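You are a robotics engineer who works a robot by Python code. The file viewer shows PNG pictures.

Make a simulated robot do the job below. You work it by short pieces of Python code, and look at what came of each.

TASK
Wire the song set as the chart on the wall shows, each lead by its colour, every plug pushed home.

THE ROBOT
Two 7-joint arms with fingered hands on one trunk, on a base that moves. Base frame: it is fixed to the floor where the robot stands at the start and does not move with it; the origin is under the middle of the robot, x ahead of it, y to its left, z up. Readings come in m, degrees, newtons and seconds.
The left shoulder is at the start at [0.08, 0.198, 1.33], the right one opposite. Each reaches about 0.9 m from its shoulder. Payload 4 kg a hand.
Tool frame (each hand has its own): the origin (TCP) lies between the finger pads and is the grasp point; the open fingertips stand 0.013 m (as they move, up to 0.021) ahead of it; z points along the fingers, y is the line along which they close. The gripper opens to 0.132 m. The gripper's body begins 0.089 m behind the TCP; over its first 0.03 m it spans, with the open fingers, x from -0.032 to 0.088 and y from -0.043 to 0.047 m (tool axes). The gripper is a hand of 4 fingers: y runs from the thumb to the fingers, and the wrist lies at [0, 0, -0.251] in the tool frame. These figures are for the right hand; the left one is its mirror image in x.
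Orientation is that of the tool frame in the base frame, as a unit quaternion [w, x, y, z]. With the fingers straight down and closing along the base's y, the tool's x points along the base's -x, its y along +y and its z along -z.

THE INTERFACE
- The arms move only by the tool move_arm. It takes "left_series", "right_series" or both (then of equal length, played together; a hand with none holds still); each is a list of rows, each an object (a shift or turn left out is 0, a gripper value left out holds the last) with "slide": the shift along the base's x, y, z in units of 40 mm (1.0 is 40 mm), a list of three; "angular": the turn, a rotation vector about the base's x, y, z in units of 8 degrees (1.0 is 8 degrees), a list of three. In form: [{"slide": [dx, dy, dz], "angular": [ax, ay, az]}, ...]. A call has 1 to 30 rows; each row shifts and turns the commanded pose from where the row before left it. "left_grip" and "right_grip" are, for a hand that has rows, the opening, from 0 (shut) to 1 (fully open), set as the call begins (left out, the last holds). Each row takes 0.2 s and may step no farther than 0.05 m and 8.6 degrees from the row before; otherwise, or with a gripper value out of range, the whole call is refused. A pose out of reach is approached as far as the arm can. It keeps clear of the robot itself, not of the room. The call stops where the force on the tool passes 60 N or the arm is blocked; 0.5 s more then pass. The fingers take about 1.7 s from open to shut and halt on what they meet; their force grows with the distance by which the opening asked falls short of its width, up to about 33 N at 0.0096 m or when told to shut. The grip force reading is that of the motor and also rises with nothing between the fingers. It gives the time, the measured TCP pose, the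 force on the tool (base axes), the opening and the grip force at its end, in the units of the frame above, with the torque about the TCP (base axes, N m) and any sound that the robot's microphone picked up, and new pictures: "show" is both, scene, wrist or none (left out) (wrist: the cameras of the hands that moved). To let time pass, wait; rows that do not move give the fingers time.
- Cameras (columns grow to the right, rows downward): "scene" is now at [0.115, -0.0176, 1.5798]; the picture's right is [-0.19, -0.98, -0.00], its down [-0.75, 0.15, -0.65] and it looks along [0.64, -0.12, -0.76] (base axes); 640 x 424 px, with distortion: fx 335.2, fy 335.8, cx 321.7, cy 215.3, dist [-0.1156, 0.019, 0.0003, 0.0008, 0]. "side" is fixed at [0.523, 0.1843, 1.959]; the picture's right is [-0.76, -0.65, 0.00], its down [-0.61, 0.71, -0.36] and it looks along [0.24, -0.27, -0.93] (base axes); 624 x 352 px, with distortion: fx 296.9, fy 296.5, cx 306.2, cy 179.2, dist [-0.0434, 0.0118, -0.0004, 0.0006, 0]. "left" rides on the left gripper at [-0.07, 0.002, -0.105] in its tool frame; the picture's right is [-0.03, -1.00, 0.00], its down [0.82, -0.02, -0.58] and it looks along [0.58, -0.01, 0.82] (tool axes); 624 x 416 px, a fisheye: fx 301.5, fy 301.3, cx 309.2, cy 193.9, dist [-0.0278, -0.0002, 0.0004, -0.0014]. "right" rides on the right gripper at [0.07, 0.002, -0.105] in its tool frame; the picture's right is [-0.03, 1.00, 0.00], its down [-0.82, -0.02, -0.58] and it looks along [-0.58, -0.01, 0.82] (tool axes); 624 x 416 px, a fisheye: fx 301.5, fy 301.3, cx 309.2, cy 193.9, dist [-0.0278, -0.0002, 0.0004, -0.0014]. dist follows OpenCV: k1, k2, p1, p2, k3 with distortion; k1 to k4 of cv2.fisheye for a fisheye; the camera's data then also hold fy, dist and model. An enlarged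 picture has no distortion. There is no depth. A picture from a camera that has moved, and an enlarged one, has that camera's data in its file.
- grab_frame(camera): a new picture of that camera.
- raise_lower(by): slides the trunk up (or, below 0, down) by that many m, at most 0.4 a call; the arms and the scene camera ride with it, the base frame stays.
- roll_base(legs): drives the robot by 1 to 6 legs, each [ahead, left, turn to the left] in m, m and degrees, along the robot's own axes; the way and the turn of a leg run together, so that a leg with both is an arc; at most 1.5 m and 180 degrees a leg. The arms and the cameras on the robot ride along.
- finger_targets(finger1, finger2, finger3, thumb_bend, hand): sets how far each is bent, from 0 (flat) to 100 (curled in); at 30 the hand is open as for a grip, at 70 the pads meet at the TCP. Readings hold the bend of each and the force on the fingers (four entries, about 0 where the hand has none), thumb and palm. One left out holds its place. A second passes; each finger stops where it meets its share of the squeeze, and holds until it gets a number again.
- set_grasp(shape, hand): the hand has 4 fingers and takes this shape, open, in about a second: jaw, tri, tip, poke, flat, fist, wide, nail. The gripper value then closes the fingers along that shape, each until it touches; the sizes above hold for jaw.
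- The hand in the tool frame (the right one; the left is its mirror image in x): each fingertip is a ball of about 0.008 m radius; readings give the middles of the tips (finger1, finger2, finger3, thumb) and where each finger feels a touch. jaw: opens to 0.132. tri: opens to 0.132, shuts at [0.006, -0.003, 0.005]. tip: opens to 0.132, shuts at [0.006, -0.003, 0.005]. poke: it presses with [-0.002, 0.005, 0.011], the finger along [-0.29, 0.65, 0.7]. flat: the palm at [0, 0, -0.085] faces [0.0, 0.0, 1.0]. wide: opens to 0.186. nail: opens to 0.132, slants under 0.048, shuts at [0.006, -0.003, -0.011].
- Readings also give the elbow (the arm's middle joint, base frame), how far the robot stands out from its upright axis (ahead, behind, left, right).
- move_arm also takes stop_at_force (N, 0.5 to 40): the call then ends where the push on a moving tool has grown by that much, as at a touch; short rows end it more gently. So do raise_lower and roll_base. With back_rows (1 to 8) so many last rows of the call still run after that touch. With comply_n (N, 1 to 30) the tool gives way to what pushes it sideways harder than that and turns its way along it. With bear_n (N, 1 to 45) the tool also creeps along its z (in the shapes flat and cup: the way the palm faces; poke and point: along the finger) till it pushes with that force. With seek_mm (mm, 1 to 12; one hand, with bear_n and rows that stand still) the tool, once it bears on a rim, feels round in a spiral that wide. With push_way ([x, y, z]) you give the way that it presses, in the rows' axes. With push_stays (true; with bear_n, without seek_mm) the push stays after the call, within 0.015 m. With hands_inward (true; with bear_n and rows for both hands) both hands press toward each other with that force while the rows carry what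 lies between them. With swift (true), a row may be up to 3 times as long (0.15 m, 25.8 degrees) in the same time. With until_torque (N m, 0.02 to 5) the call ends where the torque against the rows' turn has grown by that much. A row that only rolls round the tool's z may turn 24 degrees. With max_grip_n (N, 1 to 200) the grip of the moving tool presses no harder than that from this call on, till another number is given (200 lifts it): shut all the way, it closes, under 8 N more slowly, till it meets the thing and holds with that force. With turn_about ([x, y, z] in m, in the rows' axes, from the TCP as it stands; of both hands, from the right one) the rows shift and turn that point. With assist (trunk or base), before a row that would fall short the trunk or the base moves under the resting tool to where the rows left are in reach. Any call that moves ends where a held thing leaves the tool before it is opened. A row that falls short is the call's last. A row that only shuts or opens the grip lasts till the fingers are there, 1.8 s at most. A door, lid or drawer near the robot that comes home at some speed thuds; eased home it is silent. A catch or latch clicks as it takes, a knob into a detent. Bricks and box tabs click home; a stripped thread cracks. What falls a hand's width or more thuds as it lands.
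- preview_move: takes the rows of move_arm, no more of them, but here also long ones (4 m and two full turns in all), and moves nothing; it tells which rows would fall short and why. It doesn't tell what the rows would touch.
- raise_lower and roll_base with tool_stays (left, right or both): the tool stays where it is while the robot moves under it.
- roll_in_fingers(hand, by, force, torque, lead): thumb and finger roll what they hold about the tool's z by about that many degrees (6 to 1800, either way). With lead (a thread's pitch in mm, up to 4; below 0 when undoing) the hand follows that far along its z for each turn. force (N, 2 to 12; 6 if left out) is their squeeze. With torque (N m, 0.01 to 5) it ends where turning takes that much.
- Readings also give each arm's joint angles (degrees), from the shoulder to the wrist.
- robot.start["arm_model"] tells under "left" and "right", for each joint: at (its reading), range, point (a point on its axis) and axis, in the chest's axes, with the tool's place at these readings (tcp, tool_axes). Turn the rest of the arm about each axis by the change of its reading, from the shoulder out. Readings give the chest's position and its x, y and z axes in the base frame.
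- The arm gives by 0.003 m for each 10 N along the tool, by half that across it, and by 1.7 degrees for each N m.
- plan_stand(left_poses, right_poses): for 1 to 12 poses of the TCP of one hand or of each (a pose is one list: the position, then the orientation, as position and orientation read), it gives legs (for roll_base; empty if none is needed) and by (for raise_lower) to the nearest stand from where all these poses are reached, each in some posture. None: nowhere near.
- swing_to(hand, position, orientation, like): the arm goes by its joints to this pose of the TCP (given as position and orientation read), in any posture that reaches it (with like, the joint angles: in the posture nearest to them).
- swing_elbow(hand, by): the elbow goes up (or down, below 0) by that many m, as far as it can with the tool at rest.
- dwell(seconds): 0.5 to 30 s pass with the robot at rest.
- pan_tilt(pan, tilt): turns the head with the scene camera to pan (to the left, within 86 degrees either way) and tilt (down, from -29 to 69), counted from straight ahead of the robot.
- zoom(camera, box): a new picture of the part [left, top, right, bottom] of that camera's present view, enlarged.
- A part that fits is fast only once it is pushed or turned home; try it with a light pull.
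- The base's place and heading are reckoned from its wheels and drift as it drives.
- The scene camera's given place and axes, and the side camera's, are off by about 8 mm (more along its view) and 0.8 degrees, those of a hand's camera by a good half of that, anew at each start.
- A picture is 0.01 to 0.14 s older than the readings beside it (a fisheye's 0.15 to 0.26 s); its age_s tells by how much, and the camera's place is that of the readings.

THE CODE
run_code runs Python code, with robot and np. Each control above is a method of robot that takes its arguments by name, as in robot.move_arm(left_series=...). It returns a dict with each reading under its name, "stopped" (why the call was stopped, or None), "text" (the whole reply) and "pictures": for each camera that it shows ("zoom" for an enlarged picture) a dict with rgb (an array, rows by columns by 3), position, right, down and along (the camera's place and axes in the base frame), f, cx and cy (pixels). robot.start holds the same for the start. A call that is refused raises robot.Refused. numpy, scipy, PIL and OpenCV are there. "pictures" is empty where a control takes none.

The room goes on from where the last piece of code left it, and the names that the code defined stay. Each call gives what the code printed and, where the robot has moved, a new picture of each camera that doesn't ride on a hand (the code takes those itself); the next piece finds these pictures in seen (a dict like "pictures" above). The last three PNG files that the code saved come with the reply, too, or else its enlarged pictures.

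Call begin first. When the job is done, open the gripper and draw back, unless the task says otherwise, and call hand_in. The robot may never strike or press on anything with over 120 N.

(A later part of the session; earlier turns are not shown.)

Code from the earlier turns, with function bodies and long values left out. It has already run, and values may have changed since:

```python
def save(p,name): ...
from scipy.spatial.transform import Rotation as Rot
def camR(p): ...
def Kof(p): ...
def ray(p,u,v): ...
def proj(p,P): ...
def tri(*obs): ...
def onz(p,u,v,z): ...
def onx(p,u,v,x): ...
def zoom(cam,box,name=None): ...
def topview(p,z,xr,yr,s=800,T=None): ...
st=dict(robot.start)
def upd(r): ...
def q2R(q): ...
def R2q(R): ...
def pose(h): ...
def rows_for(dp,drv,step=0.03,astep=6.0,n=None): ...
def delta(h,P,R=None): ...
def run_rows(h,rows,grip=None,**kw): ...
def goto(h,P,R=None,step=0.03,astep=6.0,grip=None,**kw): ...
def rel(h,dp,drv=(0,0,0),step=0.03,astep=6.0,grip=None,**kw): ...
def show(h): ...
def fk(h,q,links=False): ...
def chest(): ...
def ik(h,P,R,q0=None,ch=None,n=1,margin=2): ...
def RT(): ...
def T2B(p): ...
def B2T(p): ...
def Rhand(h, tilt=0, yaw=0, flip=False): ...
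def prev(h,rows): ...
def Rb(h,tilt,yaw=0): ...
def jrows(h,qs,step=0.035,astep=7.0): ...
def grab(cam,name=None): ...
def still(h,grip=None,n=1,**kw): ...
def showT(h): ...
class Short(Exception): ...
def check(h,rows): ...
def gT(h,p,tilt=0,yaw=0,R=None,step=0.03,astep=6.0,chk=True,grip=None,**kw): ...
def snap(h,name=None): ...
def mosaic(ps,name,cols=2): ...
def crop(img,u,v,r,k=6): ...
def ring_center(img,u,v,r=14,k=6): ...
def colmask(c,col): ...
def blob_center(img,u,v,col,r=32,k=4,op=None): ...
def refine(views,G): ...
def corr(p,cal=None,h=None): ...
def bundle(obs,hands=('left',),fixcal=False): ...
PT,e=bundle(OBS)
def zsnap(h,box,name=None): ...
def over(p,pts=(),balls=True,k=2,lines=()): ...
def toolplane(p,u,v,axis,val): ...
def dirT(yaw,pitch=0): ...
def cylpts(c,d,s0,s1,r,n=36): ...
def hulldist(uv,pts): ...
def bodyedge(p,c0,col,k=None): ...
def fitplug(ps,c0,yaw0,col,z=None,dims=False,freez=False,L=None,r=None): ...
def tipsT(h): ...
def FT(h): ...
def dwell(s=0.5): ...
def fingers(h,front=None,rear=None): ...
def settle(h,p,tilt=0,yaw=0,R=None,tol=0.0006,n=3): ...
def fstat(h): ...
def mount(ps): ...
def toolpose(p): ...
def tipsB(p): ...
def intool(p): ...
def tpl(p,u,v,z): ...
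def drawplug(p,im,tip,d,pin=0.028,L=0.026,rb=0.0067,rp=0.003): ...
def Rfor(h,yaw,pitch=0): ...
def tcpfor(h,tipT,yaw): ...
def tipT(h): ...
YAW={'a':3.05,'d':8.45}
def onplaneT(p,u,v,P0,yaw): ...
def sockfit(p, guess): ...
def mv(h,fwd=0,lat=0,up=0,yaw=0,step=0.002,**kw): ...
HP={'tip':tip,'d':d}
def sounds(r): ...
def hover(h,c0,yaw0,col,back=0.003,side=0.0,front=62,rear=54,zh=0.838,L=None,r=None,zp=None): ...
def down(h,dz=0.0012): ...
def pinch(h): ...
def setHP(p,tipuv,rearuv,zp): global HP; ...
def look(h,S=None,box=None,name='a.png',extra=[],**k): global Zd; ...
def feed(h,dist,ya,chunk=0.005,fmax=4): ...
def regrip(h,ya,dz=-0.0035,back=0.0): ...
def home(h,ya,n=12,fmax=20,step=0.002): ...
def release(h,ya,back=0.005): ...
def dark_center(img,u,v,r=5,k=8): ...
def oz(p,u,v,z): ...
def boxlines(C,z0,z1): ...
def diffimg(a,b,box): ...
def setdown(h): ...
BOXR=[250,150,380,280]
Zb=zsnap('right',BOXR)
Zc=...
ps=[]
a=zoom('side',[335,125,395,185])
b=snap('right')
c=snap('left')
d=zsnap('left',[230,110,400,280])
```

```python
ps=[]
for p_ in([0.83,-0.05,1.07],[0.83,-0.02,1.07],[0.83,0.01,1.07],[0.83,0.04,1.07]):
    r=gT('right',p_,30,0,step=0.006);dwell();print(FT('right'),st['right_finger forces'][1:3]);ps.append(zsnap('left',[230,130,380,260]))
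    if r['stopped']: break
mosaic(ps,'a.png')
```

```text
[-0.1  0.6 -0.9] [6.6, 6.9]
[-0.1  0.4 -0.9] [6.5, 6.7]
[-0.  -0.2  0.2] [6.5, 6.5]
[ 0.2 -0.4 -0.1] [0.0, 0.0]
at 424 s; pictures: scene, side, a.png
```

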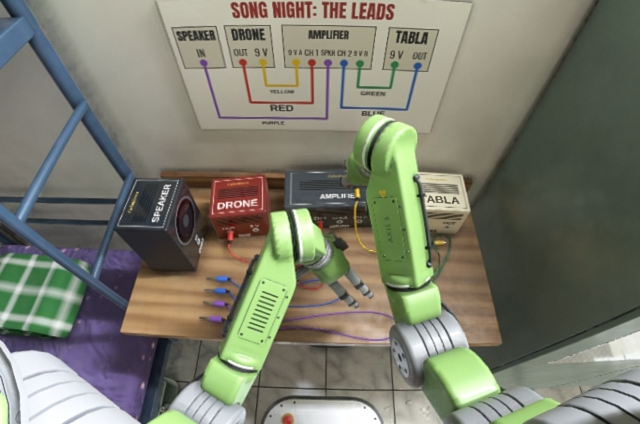

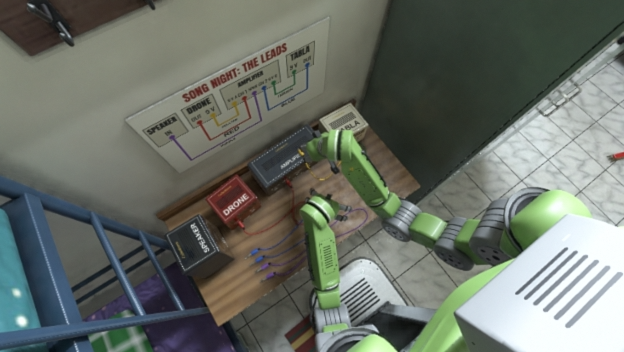

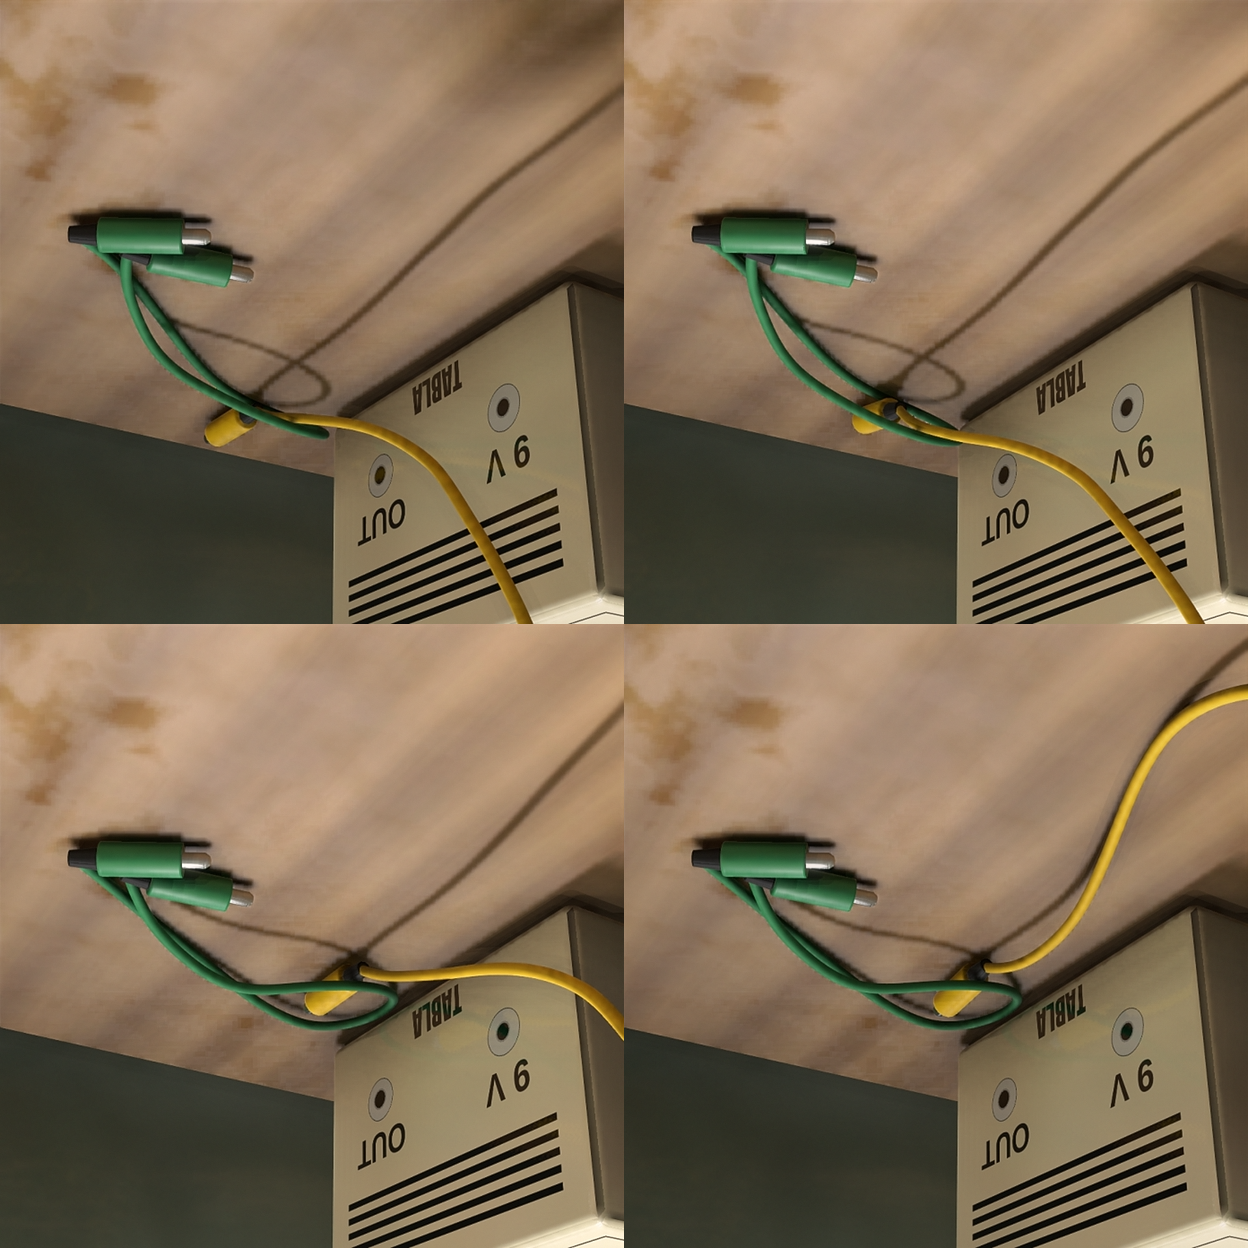

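```python
print(r['text'][-900:]);fstat('right')
a=snap('right');b=snap('left');c=zoom('scene',[310,160,410,260]);d=zoom('side',[270,120,360,190])
mosaic([a,b,c,d],'a.png')
```

```text
]
right_position: [0.8136, -0.1761, 1.0685]
right_orientation: [0.26, 0.13, 0.956, -0.036]
right_ft_force: [0.2, -0.1, -0.2]
right_ft_torque: [-0.01, -0.03, -0.02]
right_width: 0.0245
right_grasp_force: 0.1
right_shape: fingers
right_bend: [63.0, 71.0, 71.0, 63.0]
right_finger forces: [0.1, 0.0, 0.0, 0.0, 0.0, 0.0]
right_fingertips: [[0.018, 0.0204, 0.005], [-0.0182, 0.006, 0.0038], [-0.0178, -0.0053, 0.0058], [0.0186, -0.0206, 0.0055]]
right_joint angles: [-17.6, 5.9, 34.2, 92.3, 124.2, 129.3, 56.8]
right_elbow: [0.4364, -0.1497, 1.1089]
right joints allow a turn about the tool's z of: [120.0, -240.0]
trunk travel left (down, up): [-0.788, 0.052]
robot x, y, heading: [0.2601, 0.0532, -15.3]
stands out: [0.624, 0.275, 0.29, 0.283]
chest position: [0.2631, 0.0533, 1.3791]
chest axes: [[0.9646, -0.2637, -0.002], [0.2637, 0.9646, -0.0001], [0.0019, -0.0004, 1.0]]
head pan, tilt: [0.0, 55.0]
bend [63.0, 70.0, 70.0, 63.0] ff [0.0, 0.0, 0.0, 0.0, 0.1, 0.1] gf 0.2 tips [[0.018, 0.0204, 0.005], [-0.0176, 0.0076, 0.0055], [-0.0186, -0.0081, 0.005], [0.0186, -0.0206, 0.0055]] F [ 0.2 -0.4 -0.1]
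at 424 s; pictures: a.png
```

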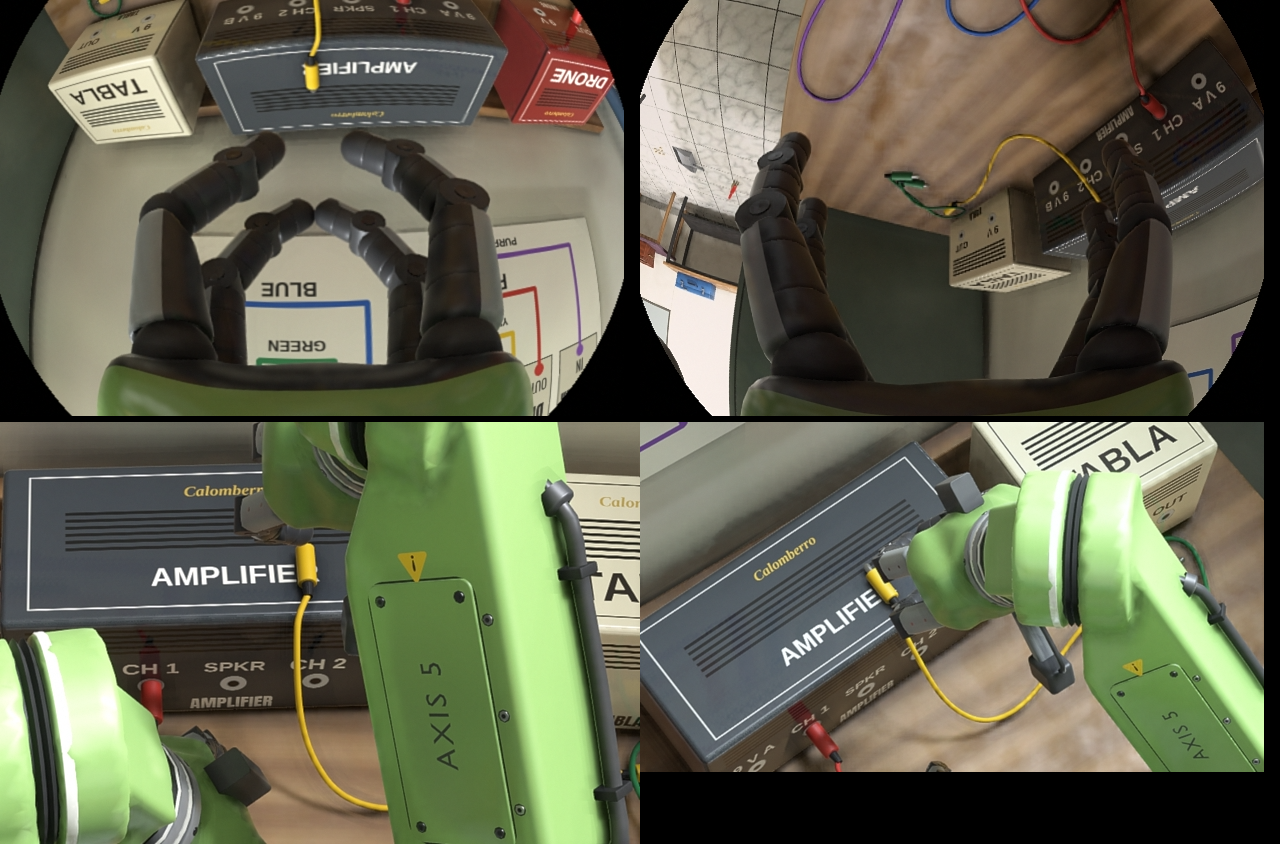

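```python
c0=B2T(tri((corr(a),312,76),(c,306,143),(d,240,165))[0]);print(c0,oz(a,312,76,0.917))
gT('left',[0.63,0.28,0.98],20,-20,grip=0.3);gT('left',[0.62,0.42,0.97],20,0)
upd(robot.set_grasp(shape='nail',hand='right'));still('right',0.5)
gT('right',[0.85,0.04,1.0],10,0);dwell();A=snap('right')
gT('right',[0.875,0.04,0.965],0,0,step=0.01);dwell();B=snap('right');showT('right')
mosaic([A,B],'a.png')
```

```text
[0.8939 0.0354 0.9303] [0.9041 0.0391 0.917 ]
right pT [0.8747 0.0414 0.9649] zT [ 0.0017  0.0022 -1.    ] xT [-1.     -0.0032 -0.0017] FT [-0.4  0.7  0.8] w 0.0662 q [-12.5, 38.9, 15.4, 49.4, 132.9, 130.2, 55.1] chest 1.379
at 435 s; pictures: scene, side, a.png
```

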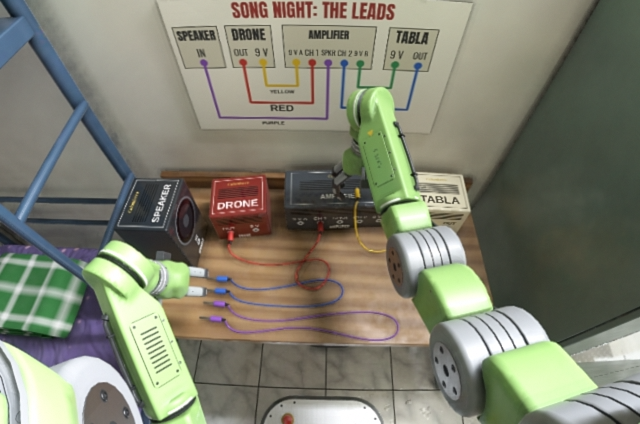

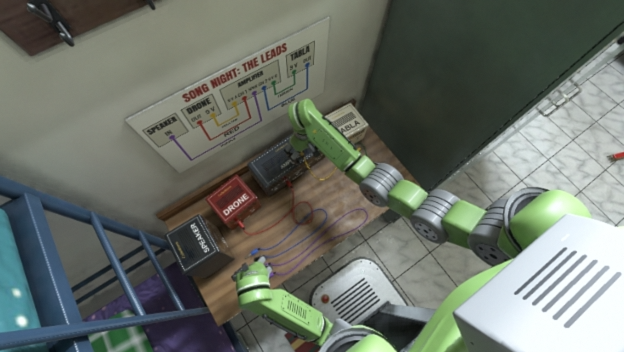

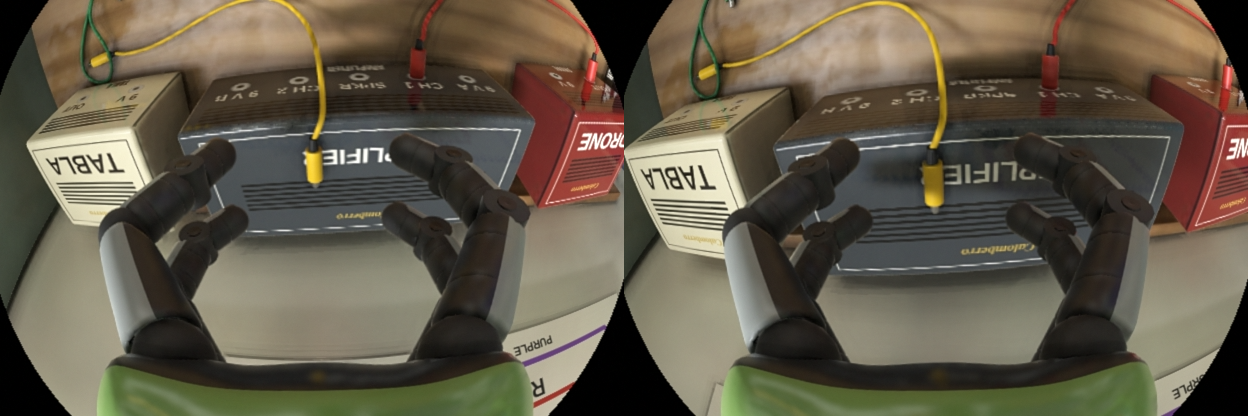

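```python
DC=dict(L=0.025,r=0.006)
c0,e_=tri((corr(a),312,76),(corr(A),314,167),(corr(B),309,185));c0=B2T(c0);print(c0,e_)
cc,yy=fitplug([A,B,a],c0,0,'yellow',freez=True,**DC)
def over_plug(h,c,y,z,back=0.003,side=0):
    t=np.array(c)-dirT(y)*(0.018+back)+dirT(y+90)*side;return np.array([t[0],t[1],z])
still('right',0.18,n=4);dwell();fstat('right')
gT('right',over_plug('right',cc,yy,cc[2]+0.018),0,yy,step=0.006,stop_at_force=5);dwell()
def nudge(h,c0,y0,col,back=0.003,side=0,**k):
    p=snap(h);c,y=fitplug([p],c0,y0,col,**k);Pt,Rt=toolpose(p);dp=T2B(over_plug(h,c,y,0,back,side))-Pt;dp[2]=0
    drv=np.degrees(Rot.from_matrix(Rhand(h,0,y)@pose(h)[1].T).as_rotvec());print('corr',B2T(dp),drv.round(1))
    if np.linalg.norm(dp)>0.02 or np.linalg.norm(drv)>25: raise Short('big correction')
    rel(h,dp,drv,step=0.004,astep=3);dwell();return c,y
cc,yy=nudge('right',cc,yy,'yellow',**DC)
r=rel('right',[0,0,-0.035],step=0.0015,stop_at_force=3.5);dwell();showT('right');fstat('right');print(tipsT('right'))
Za=zsnap('right',[235,110,395,270]);mosaic([over(Za,k=1),snap('right')],'a.png')
```

```text
[0.8959 0.0398 0.9262] [0.0007, 0.0008, 0.0001]
yellow c [0.9036 0.0397 0.9149] yaw 0.6 L 0.0250 r 0.0060 rms mm 0.90
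bend [68.0, 68.0, 69.0, 52.0] ff [0.0, 0.0, 0.0, 0.0, 0.1, 0.0] gf 0.1 tips [[0.0183, 0.0194, -0.0106], [-0.0179, 0.0199, -0.0102], [-0.0174, -0.0192, -0.0109], [0.0192, -0.02, -0.0116]] F [-0.5 -0.2  0. ]
yellow c [0.9032 0.04   0.9149] yaw 1.9 L 0.0250 r 0.0060 rms mm 0.50
corr [ 0.0005 -0.0021  0.    ] [-0.  -0.1  1.3]
STOPPED: stopped in row 17 (right hand): the force on the tool changed by as much as was asked; the commanded pose now lies on the row's line, as far along as the tool got
right pT [0.8841 0.0371 0.9114] zT [-0.0042  0.0014 -1.    ] xT [-0.9996 -0.0272  0.0042] FT [-0.2  0.3  0.7] w 0.0235 q [-11.9, 44.6, 5.9, 43.2, 142.0, 114.9, 62.0] chest 1.379
bend [68.0, 68.0, 69.0, 53.0] ff [0.3, 0.0, 0.1, 0.0, 0.8, 0.0] gf 0.1 tips [[0.0181, 0.0205, -0.0111], [-0.0179, 0.0199, -0.0102], [-0.0178, -0.02, -0.0105], [0.0185, -0.021, -0.0105]] F [-0.2  0.3  0.7]
[[0.8655 0.0571 0.9226]
 [0.9015 0.0575 0.9216]
 [0.9025 0.0176 0.9218]
 [0.8662 0.0156 0.9219]]
at 446 s; pictures: scene, side, a.png
```

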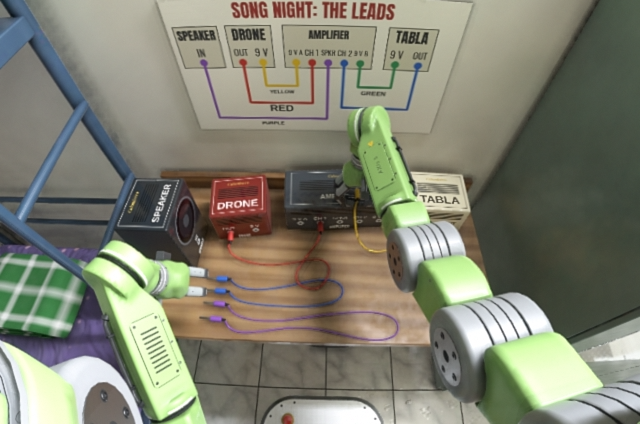

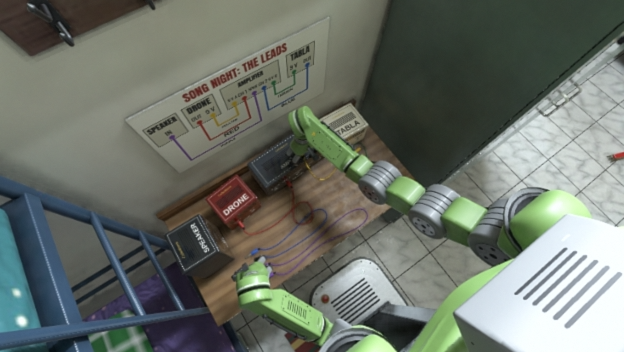

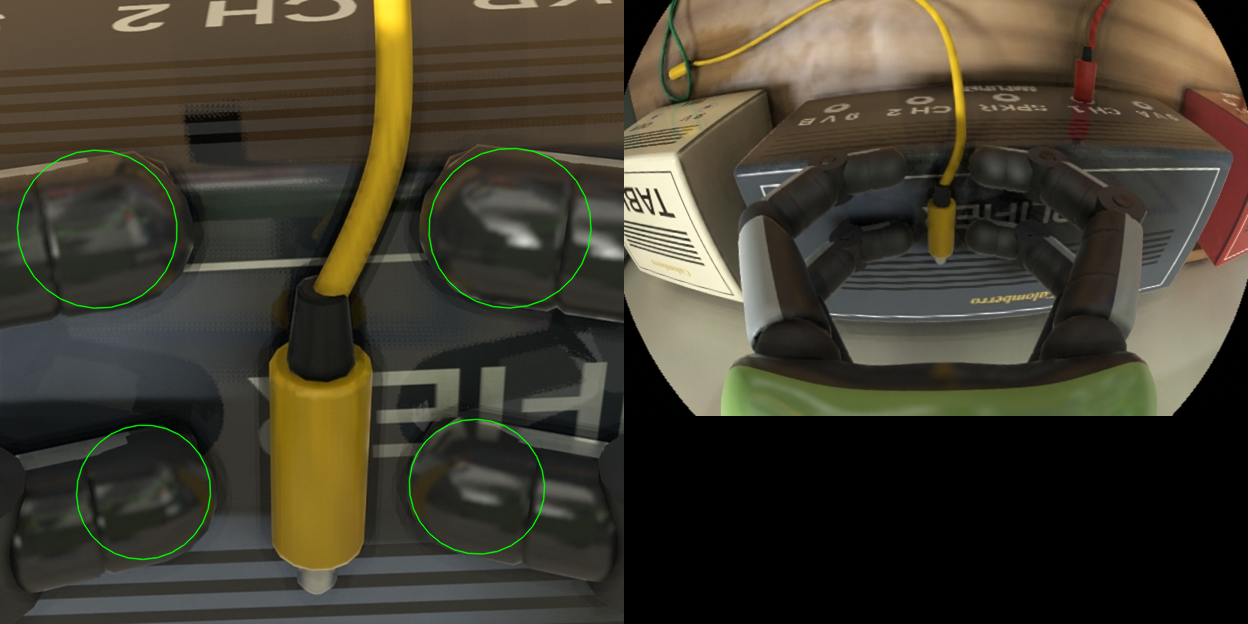

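```python
re_,sh_=tpl(Za,321,364,-0.007),tpl(Za,318,540,-0.007);print(re_,sh_)
want=sh_[0]+0.0155;dx=want-(-0.018);print(dx)
rel('right',[0,0,0.002]);rel('right',T2B(-dirT(yy)*dx+dirT(yy+90)*(sh_[1]+re_[1])/2))
r=rel('right',[0,0,-0.006],step=0.001,stop_at_force=3);print(pose('right')[0][2])
r=still('right',0.0,n=6,max_grip_n=8,bear_n=3);dwell();fstat('right');showT('right');print([l for l in r['text'].split('\n') if 'touch' in l])
Za=zsnap('right',[235,110,395,270])
rel('right',[0,0,0.008],step=0.004);dwell();fstat('right');Zb=zsnap('right',[235,110,395,270]);showT('right')
mosaic([over(Za,k=1),over(Zb,k=1)],'a.png')
```

```text
[-0.0017  0.0016 -0.007 ] [-0.0301  0.0009 -0.007 ]
0.0034314070298662146
STOPPED: stopped in row 4 (right hand): the force on the tool changed by as much as was asked; the commanded pose now lies on the row's line, as far along as the tool got
0.913
bend [75.0, 74.0, 73.0, 61.0] ff [1.6, 6.2, 6.4, 0.1, 1.2, 0.0] gf 8.1 tips [[0.0185, 0.006, -0.0102], [-0.0176, 0.0104, -0.0114], [-0.0176, -0.0128, -0.0111], [0.0196, -0.0093, -0.0101]] F [-0.9  0.7  2.8]
right pT [0.8795 0.0398 0.9134] zT [-0.0042  0.0014 -1.    ] xT [-0.9996 -0.0272  0.0042] FT [-0.9  0.7  2.8] w 0.0015 q [-12.1, 43.2, 6.8, 44.5, 141.3, 116.2, 61.5] chest 1.379
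['right_touch: [[0.0174, 0.0058, -0.0019], [-0.019, 0.0048, -0.0101], [-0.0179, -0.0068, -0.0104], [0.0149, -0.0033, -0.0017]]']
bend [75.0, 74.0, 73.0, 61.0] ff [0.1, 6.1, 6.4, 0.0, 0.1, 0.1] gf 8.3 tips [[0.0174, 0.0049, -0.0092], [-0.0176, 0.0104, -0.0114], [-0.0176, -0.0128, -0.0111], [0.0196, -0.0093, -0.0101]] F [-0.6 -0.9  1.1]
right pT [0.8799 0.0392 0.9201] zT [-0.0023  0.0017 -1.    ] xT [-0.9996 -0.0272  0.0022] FT [-0.6 -0.9  1.1] w 0.0013 q [-12.1, 42.3, 8.2, 45.6, 140.1, 118.3, 60.3] chest 1.379
at 453 s; pictures: scene, side, a.png
```

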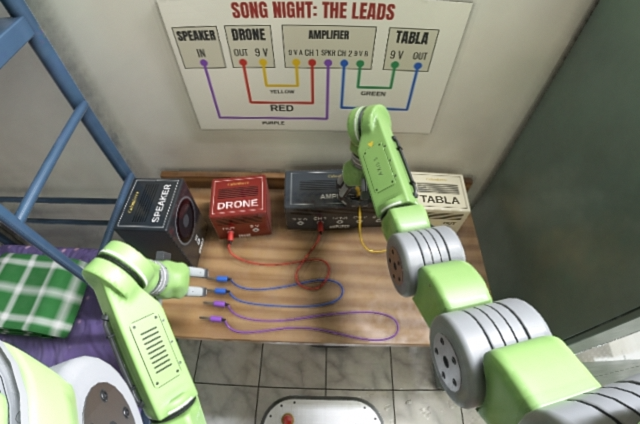

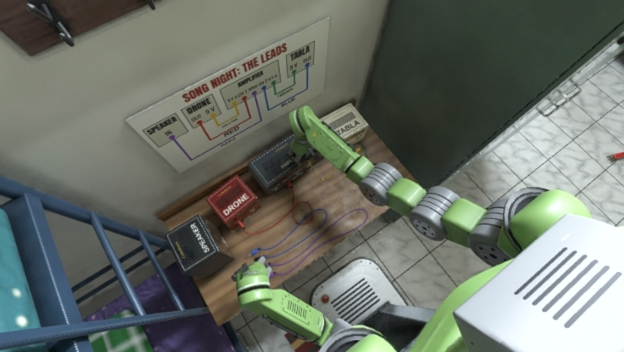

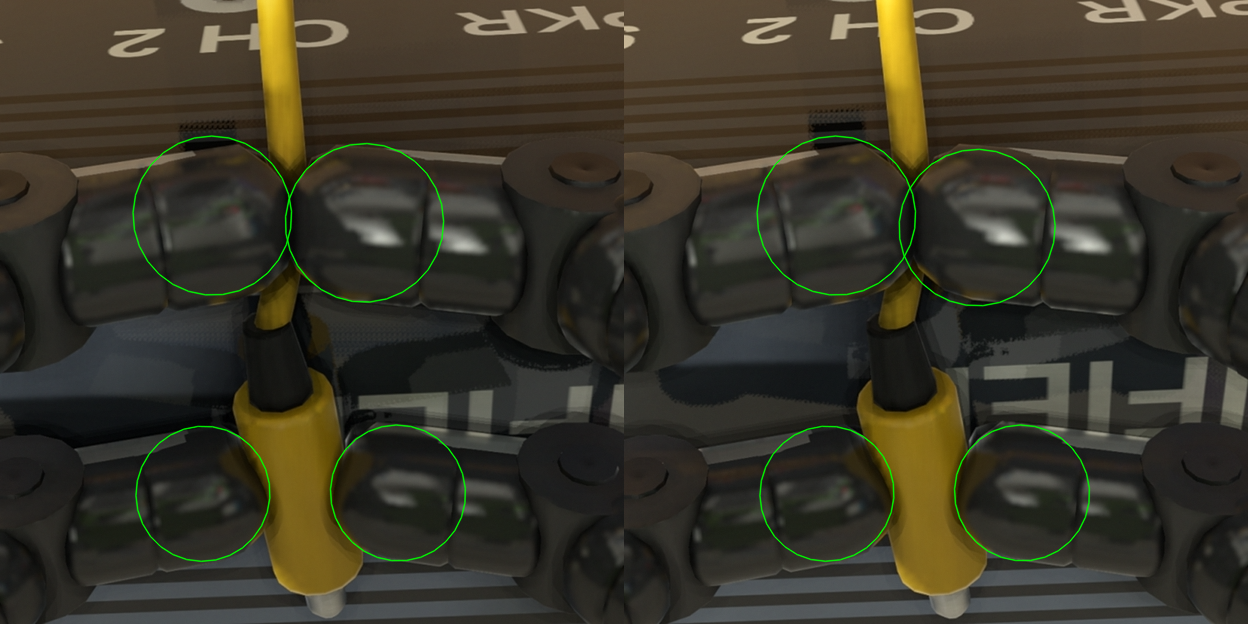

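```python
def touch(r): print([l for l in r['text'].split('\n') if '_touch' in l])
ps=[]
for f in(14,22):
    r=still('right',0.0,n=4,max_grip_n=f);r=dwell(1);fstat('right');touch(r);ps.append(over(zsnap('right',[245,150,375,280]),k=1))
mosaic(ps,'a.png')
```

```text
bend [75.0, 74.0, 73.0, 61.0] ff [0.0, 10.5, 11.2, 0.1, 0.0, 0.0] gf 14.4 tips [[0.0174, 0.0049, -0.0092], [-0.0179, 0.01, -0.0114], [-0.0174, -0.0121, -0.0119], [0.0188, -0.0076, -0.0098]] F [1.1 0.2 0.3]
['right_touch: [-, [-0.0188, 0.0046, -0.0096], [-0.0179, -0.0074, -0.0095], -]']
bend [75.0, 74.0, 73.0, 61.0] ff [0.0, 17.7, 18.5, 0.1, 0.0, 0.0] gf 22.5 tips [[0.0175, 0.0053, -0.0099], [-0.0182, 0.0088, -0.0117], [-0.0174, -0.0121, -0.0119], [0.0188, -0.0076, -0.0098]] F [ 0.6 -0.5  0.9]
['right_touch: [-, [-0.0185, 0.0045, -0.0107], [-0.0171, -0.0068, -0.0098], -]']
at 457 s; pictures: scene, side, a.png
```

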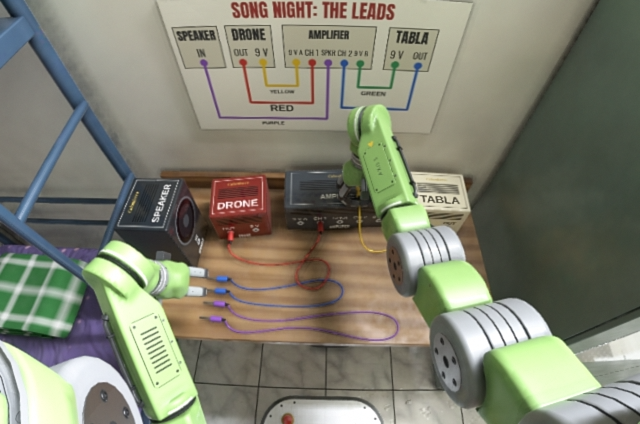

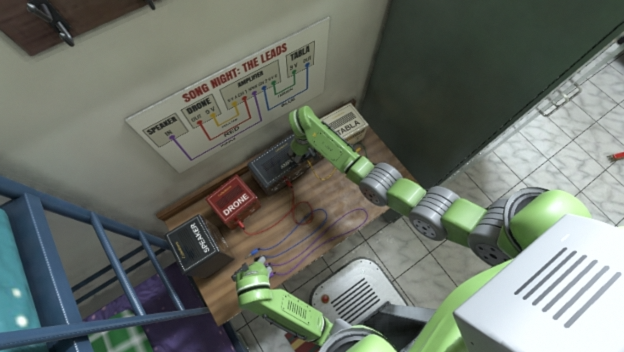

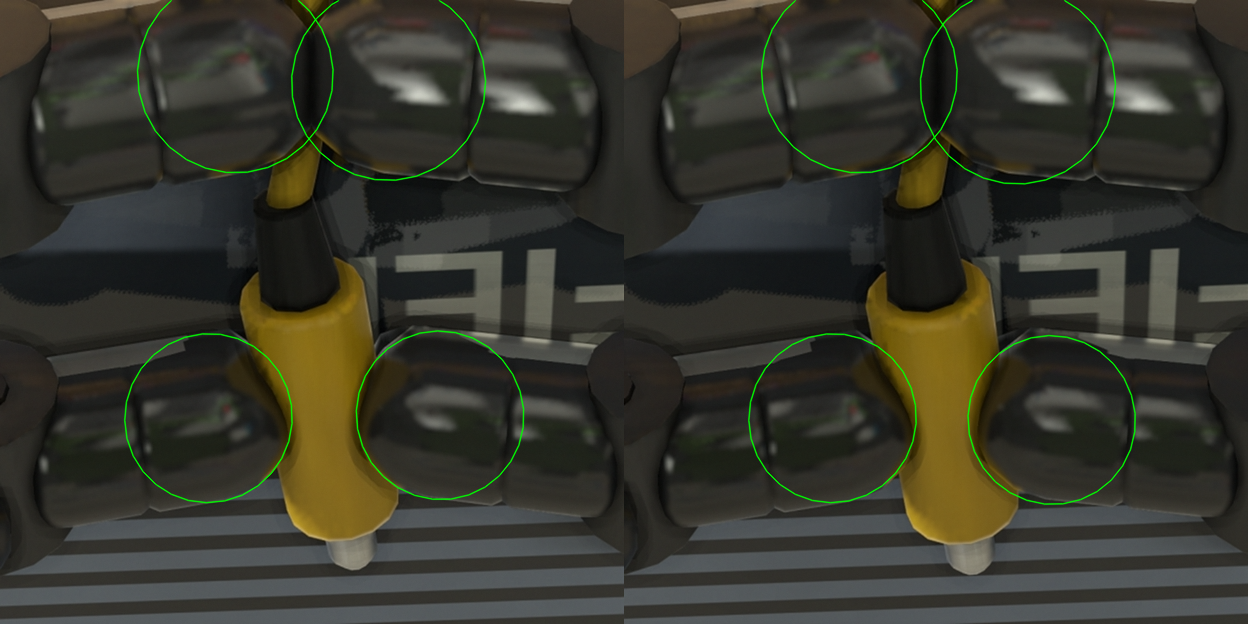

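```python
Zb=zsnap('right',[245,150,375,280]);setHP(Zb,(347,556),(305,290),-0.009)
r=rel('right',[0,0,-0.012],step=0.001,stop_at_force=3);print(pose('right')[0][2])
still('right',0.18,n=4);dwell();A=zsnap('right',[235,110,395,270])
rel('right',[0,0,0.002])
cc,yy=nudge('right',[0.9,0.04,0.9205],10,'yellow',**DC);B=zsnap('right',[235,110,395,270])
mosaic([over(A,k=1),over(B,[cc],k=1)],'a.png')
```

```text
{'tip': array([-0.0408,  0.001 , -0.009 ]), 'd': array([-0.9954,  0.096 ,  0.    ])} 0.03653890654312173
STOPPED: stopped in row 9 (right hand): the force on the tool changed by as much as was asked; the commanded pose now lies on the row's line, as far along as the tool got
0.9132
yellow c [0.9042 0.0381 0.9205] yaw 4.4 L 0.0250 r 0.0060 rms mm 0.96
corr [ 0.0038 -0.0028  0.    ] [-0.1 -0.1  2.8]
at 463 s; pictures: scene, side, a.png
```

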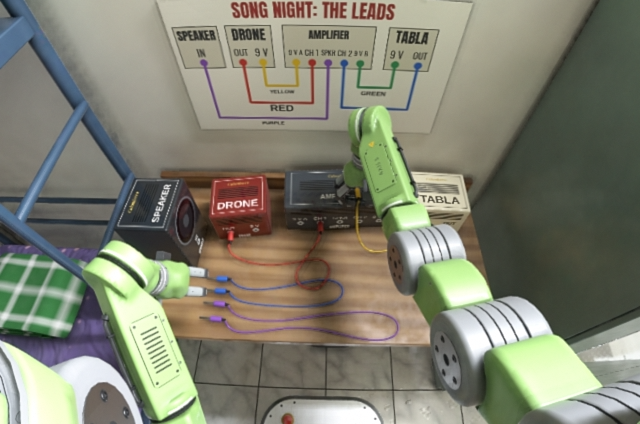

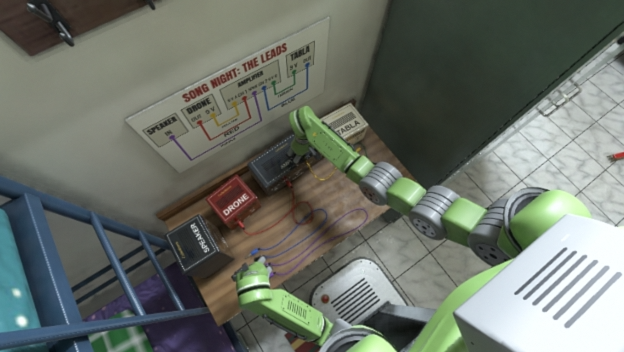

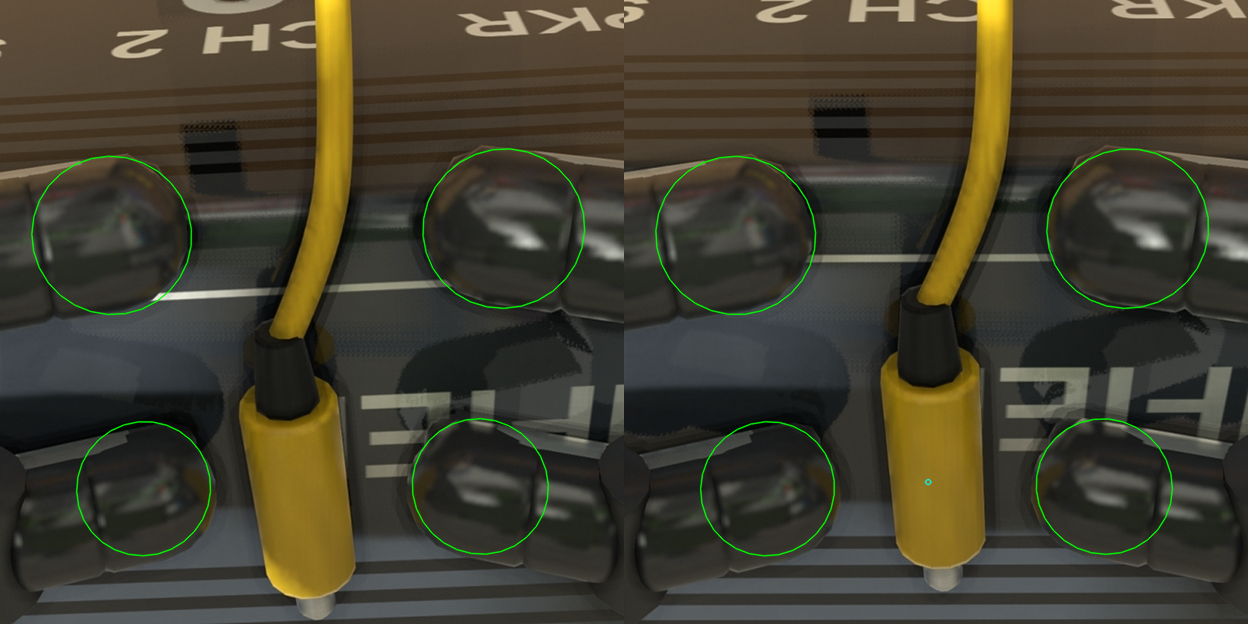

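```python
def align(h,p,rear,sh,z,behind=0.0155,skew=0.0):
    a,b=tpl(p,*rear,z),tpl(p,*sh,z);d=(b-a)/np.linalg.norm(b-a);g=b-d*behind;sx=1 if h=='left' else -1
    P,R=pose(h);dB=R@d;fB=R@np.array([sx,0,0.]);ang=np.degrees(np.arctan2(np.cross(fB,dB)[2],fB@dB))+skew
    Rz=Rot.from_euler('z',ang,degrees=True).as_matrix();dp=R@g-Rz@R@np.array([sx*0.018,0,z]);dp[2]=0
    print('len',np.linalg.norm(b-a),'turn',round(ang,1),'shift',B2T(dp));rel(h,dp,[0,0,ang],step=0.003,astep=2)
def nailgrip(h,f=14):
    r=rel(h,[0,0,-0.008],step=0.001,stop_at_force=3);z0=pose(h)[0][2]
    r=still(h,0.0,n=6,max_grip_n=8,bear_n=3);r=dwell();touch(r);print('z touch',z0,'closed',pose(h)[0][2],st[h+'_finger forces'])
    A=zsnap(h,NB[h]);rel(h,[0,0,0.008],step=0.004);still(h,0.0,n=3,max_grip_n=f);r=dwell();touch(r);fstat(h);return A,zsnap(h,NB[h])
NB={'right':[245,150,375,280],'left':[255,150,385,280]}
align('right',B,(307,369),(317,541),-0.0055,skew=2)
A,Zb=nailgrip('right');mosaic([over(A,k=1),over(Zb,k=1)],'a.png')
```

```text
len 0.028289276800879733 turn 3.7 shift [-0.0016 -0.001   0.    ]
STOPPED: stopped in row 7 (right hand): the force on the tool changed by as much as was asked; the commanded pose now lies on the row's line, as far along as the tool got
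['right_touch: [[0.0182, 0.0067, -0.0032], [-0.0195, 0.0055, -0.0107], [-0.0176, -0.0062, -0.0102], [0.0181, -0.0079, -0.0033]]']
z touch 0.9123 closed 0.9124 [1.1, 5.9, 6.4, 0.1, 0.8, 0.1]
['right_touch: [-, [-0.0191, 0.0063, -0.0103], [-0.0176, -0.0058, -0.0106], -]']
bend [75.0, 74.0, 73.0, 85.0] ff [0.0, 10.9, 11.4, 0.0, 0.0, 0.0] gf 13.9 tips [[0.0182, 0.0057, -0.0097], [-0.0178, 0.0108, -0.0118], [-0.0184, -0.0104, -0.0128], [0.0174, -0.0082, -0.0107]] F [-0.4  0.3  0.4]
at 470 s; pictures: scene, side, a.png
```

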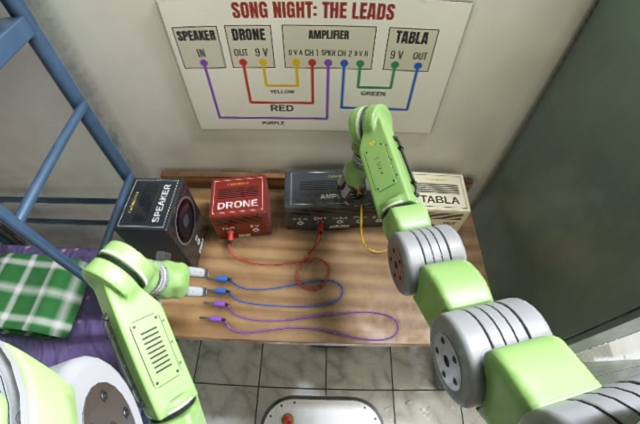

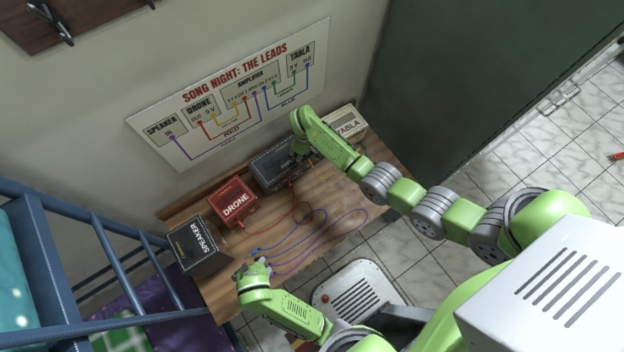

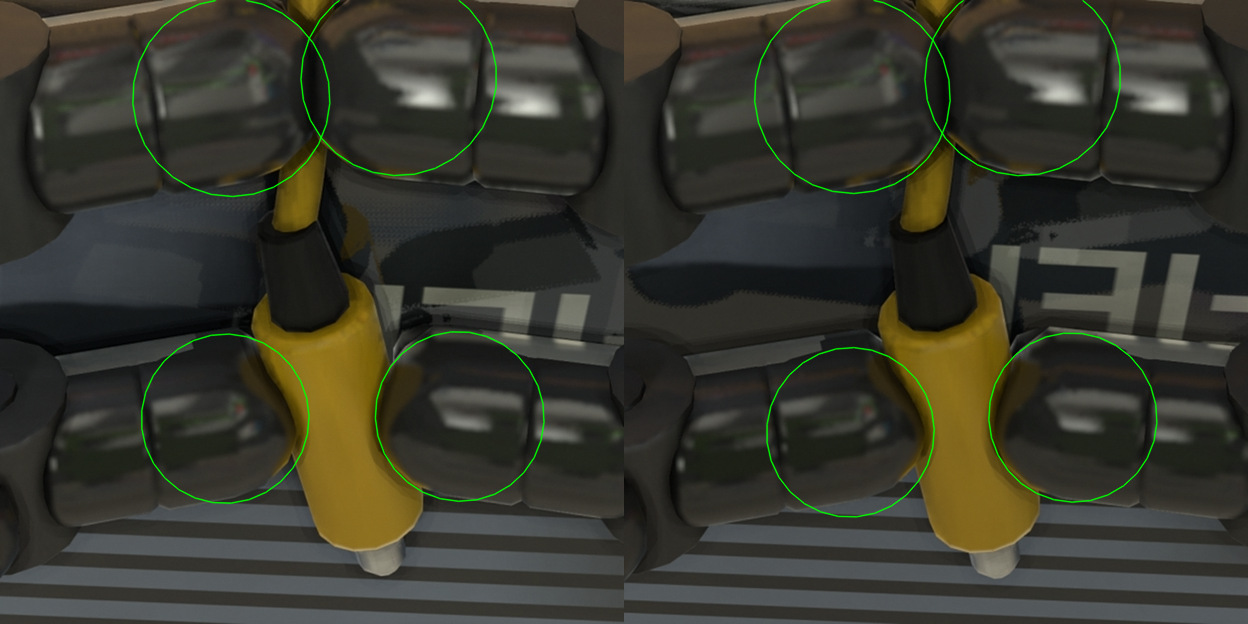

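```python
upd(robot.set_grasp(shape='nail',hand='left'));still('left',0.18,n=6);dwell();fstat('left')
fingers('left',front=70);fstat('left')
fingers('left',front=74);fstat('left')
upd(robot.set_grasp(shape='jaw',hand='left'));still('left',0.3)
```

```text
bend [68.0, 68.0, 68.0, 52.0] ff [0.0, 0.0, 0.0, 0.0, 0.0, 0.0] gf 0.1 tips [[-0.0183, 0.0198, -0.0111], [0.0181, 0.0202, -0.0116], [0.0179, -0.0199, -0.011], [-0.0188, -0.0205, -0.0109]] F [ 0.1  0.4 -0.3]
bend [68.0, 72.0, 71.0, 51.0] ff [0.0, 0.0, 0.0, 0.1, 0.0, 0.0] gf 0.1 tips [[-0.0183, 0.0198, -0.0111], [0.0186, 0.0058, 0.0026], [0.0182, -0.0072, 0.0022], [-0.0188, -0.0205, -0.0109]] F [ 0.   0.3 -0.4]
bend [68.0, 71.0, 71.0, 51.0] ff [0.0, 0.0, 0.0, 0.1, 0.0, 0.0] gf 0.1 tips [[-0.0183, 0.0198, -0.0111], [0.0178, 0.0054, 0.0027], [0.0174, -0.0053, 0.0036], [-0.0188, -0.0205, -0.0109]] F [ 0.4 -0.2 -0.2]
at 481 s; pictures: scene, side
```

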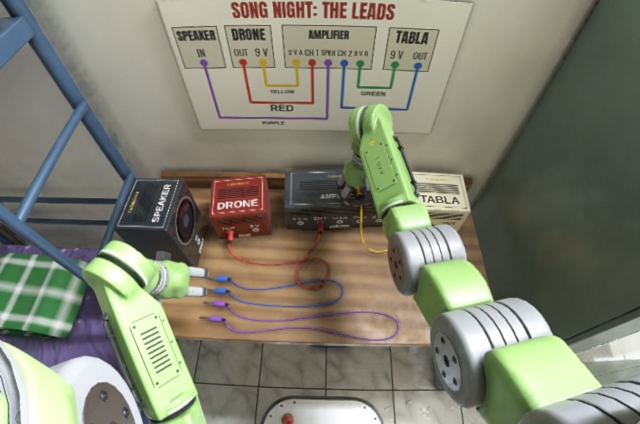

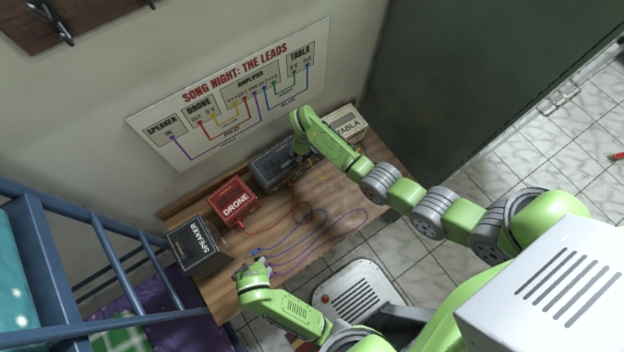

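```python
Zb=zsnap('right',NB['right']);setHP(Zb,(367,562),(314,306),-0.0095)
gT('left',[0.60,0.46,0.97],20,0)
ps=[]
for p_,t,y in[([0.86,0.045,0.945],0,0),([0.82,0.10,0.96],5,0),([0.79,0.17,0.98],15,0),([0.77,0.25,1.01],25,5)]:
    r=gT('right',p_,t,y,step=0.008,astep=2);dwell();print(st['right_finger forces'][1:3],FT('right'),st['right_fingertips'][1:3]);ps.append(zoom('side',[270,110,410,210]))
    if min(st['right_finger forces'][1:3])<6: break
mosaic(ps,'a.png');zsnap('right',NB['right'],'b.png')
```

```text
{'tip': array([-0.0412,  0.0031, -0.0095]), 'd': array([-0.9907,  0.1359, -0.    ])} 0.035606839233927316
[11.0, 11.5] [-0.4 -0.   0.2] [[-0.0178, 0.0108, -0.0118], [-0.0184, -0.0104, -0.0128]]
[11.1, 11.5] [-0.2  0.3  0.6] [[-0.0178, 0.0108, -0.0118], [-0.0184, -0.0104, -0.0128]]
[11.0, 11.6] [ 1.2 -1.3 -0.8] [[-0.0178, 0.0108, -0.0118], [-0.0184, -0.0104, -0.0128]]
[11.3, 11.6] [-0.2 -0.3 -0.3] [[-0.0178, 0.0108, -0.0118], [-0.0184, -0.0104, -0.0128]]
at 493 s; pictures: scene, side, a.png, b.png
```

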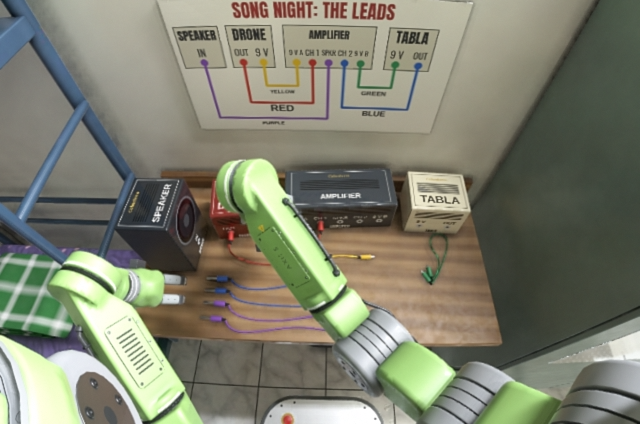

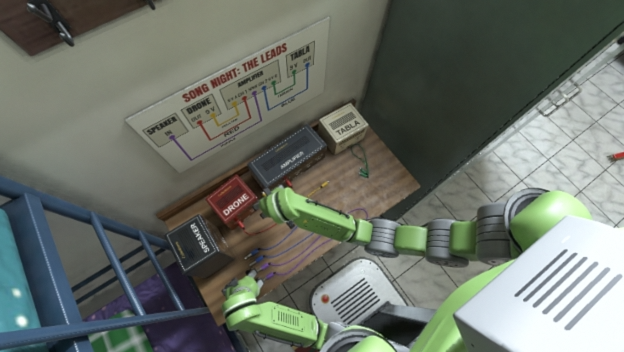

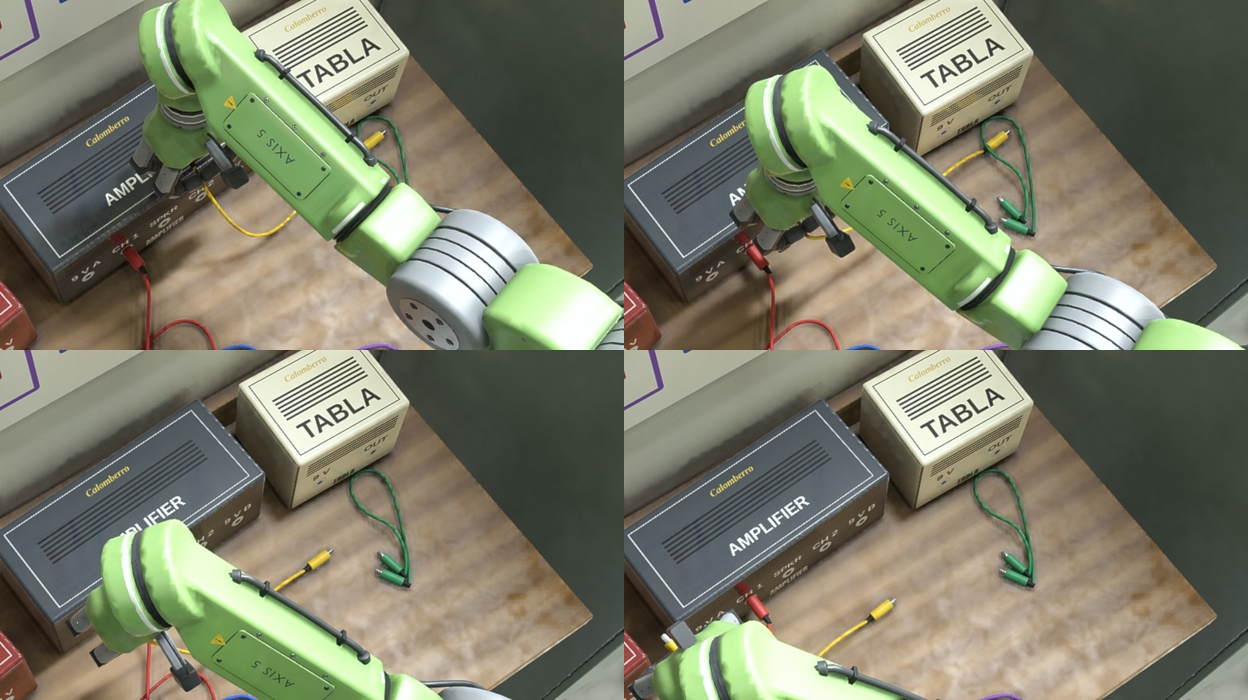

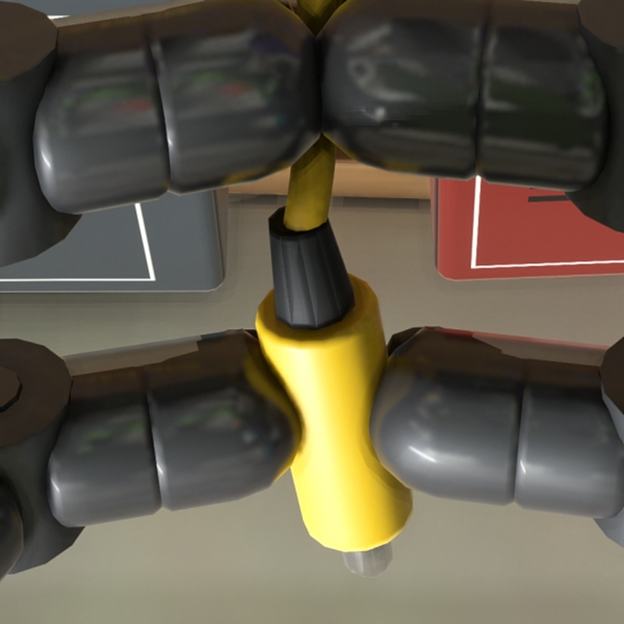

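```python
Zb=zsnap('right',NB['right']);setHP(Zb,(366,560),(319,306),-0.0095)
upd(robot.raise_lower(by=-0.05))
S=PT['a9VA'].copy();S[2]=0.8398;ya=YAW['a']
t,R=tcpfor('right',S-dirT(ya)*0.035,ya)
gT('right',t+[-0.01,0.015,0.05],R=R,step=0.01,astep=2.5);gT('right',t,R=R,step=0.006)
t,R=tcpfor('right',S-dirT(ya)*0.007,ya);gT('right',t,R=R,step=0.003,stop_at_force=4);dwell();showT('right');print(tipT('right'),S);fstat('right')
DD=dict(pin=0.0085,L=0.027,rb=0.006,rp=0.0025);ZN=[280,225,360,305]
look('right',S,box=ZN,extra=[snap('right')],**DD)
```

```text
{'tip': array([-0.0408,  0.003 , -0.0095]), 'd': array([-0.9926,  0.1213,  0.    ])} 0.03520795193852665
right pT [0.8093 0.194  0.8283] zT [ 0.0044 -0.0036 -1.    ] xT [-0.9978  0.0655 -0.0046] FT [-0.5 -0.6  0.3] w 0.0008 q [-29.3, 41.2, 3.6, 46.3, 143.9, 110.7, 86.8] chest 1.332
[0.8502 0.1943 0.838 ] [0.8558 0.1922 0.8398]
bend [75.0, 74.0, 73.0, 85.0] ff [0.0, 11.0, 11.9, 0.0, 0.1, 0.0] gf 14.2 tips [[0.0182, 0.0057, -0.0097], [-0.0178, 0.0108, -0.0118], [-0.0184, -0.0104, -0.0128], [0.0174, -0.0082, -0.0107]] F [-0.5 -0.6  0.3]
at 502 s; pictures: scene, side, a.png
```

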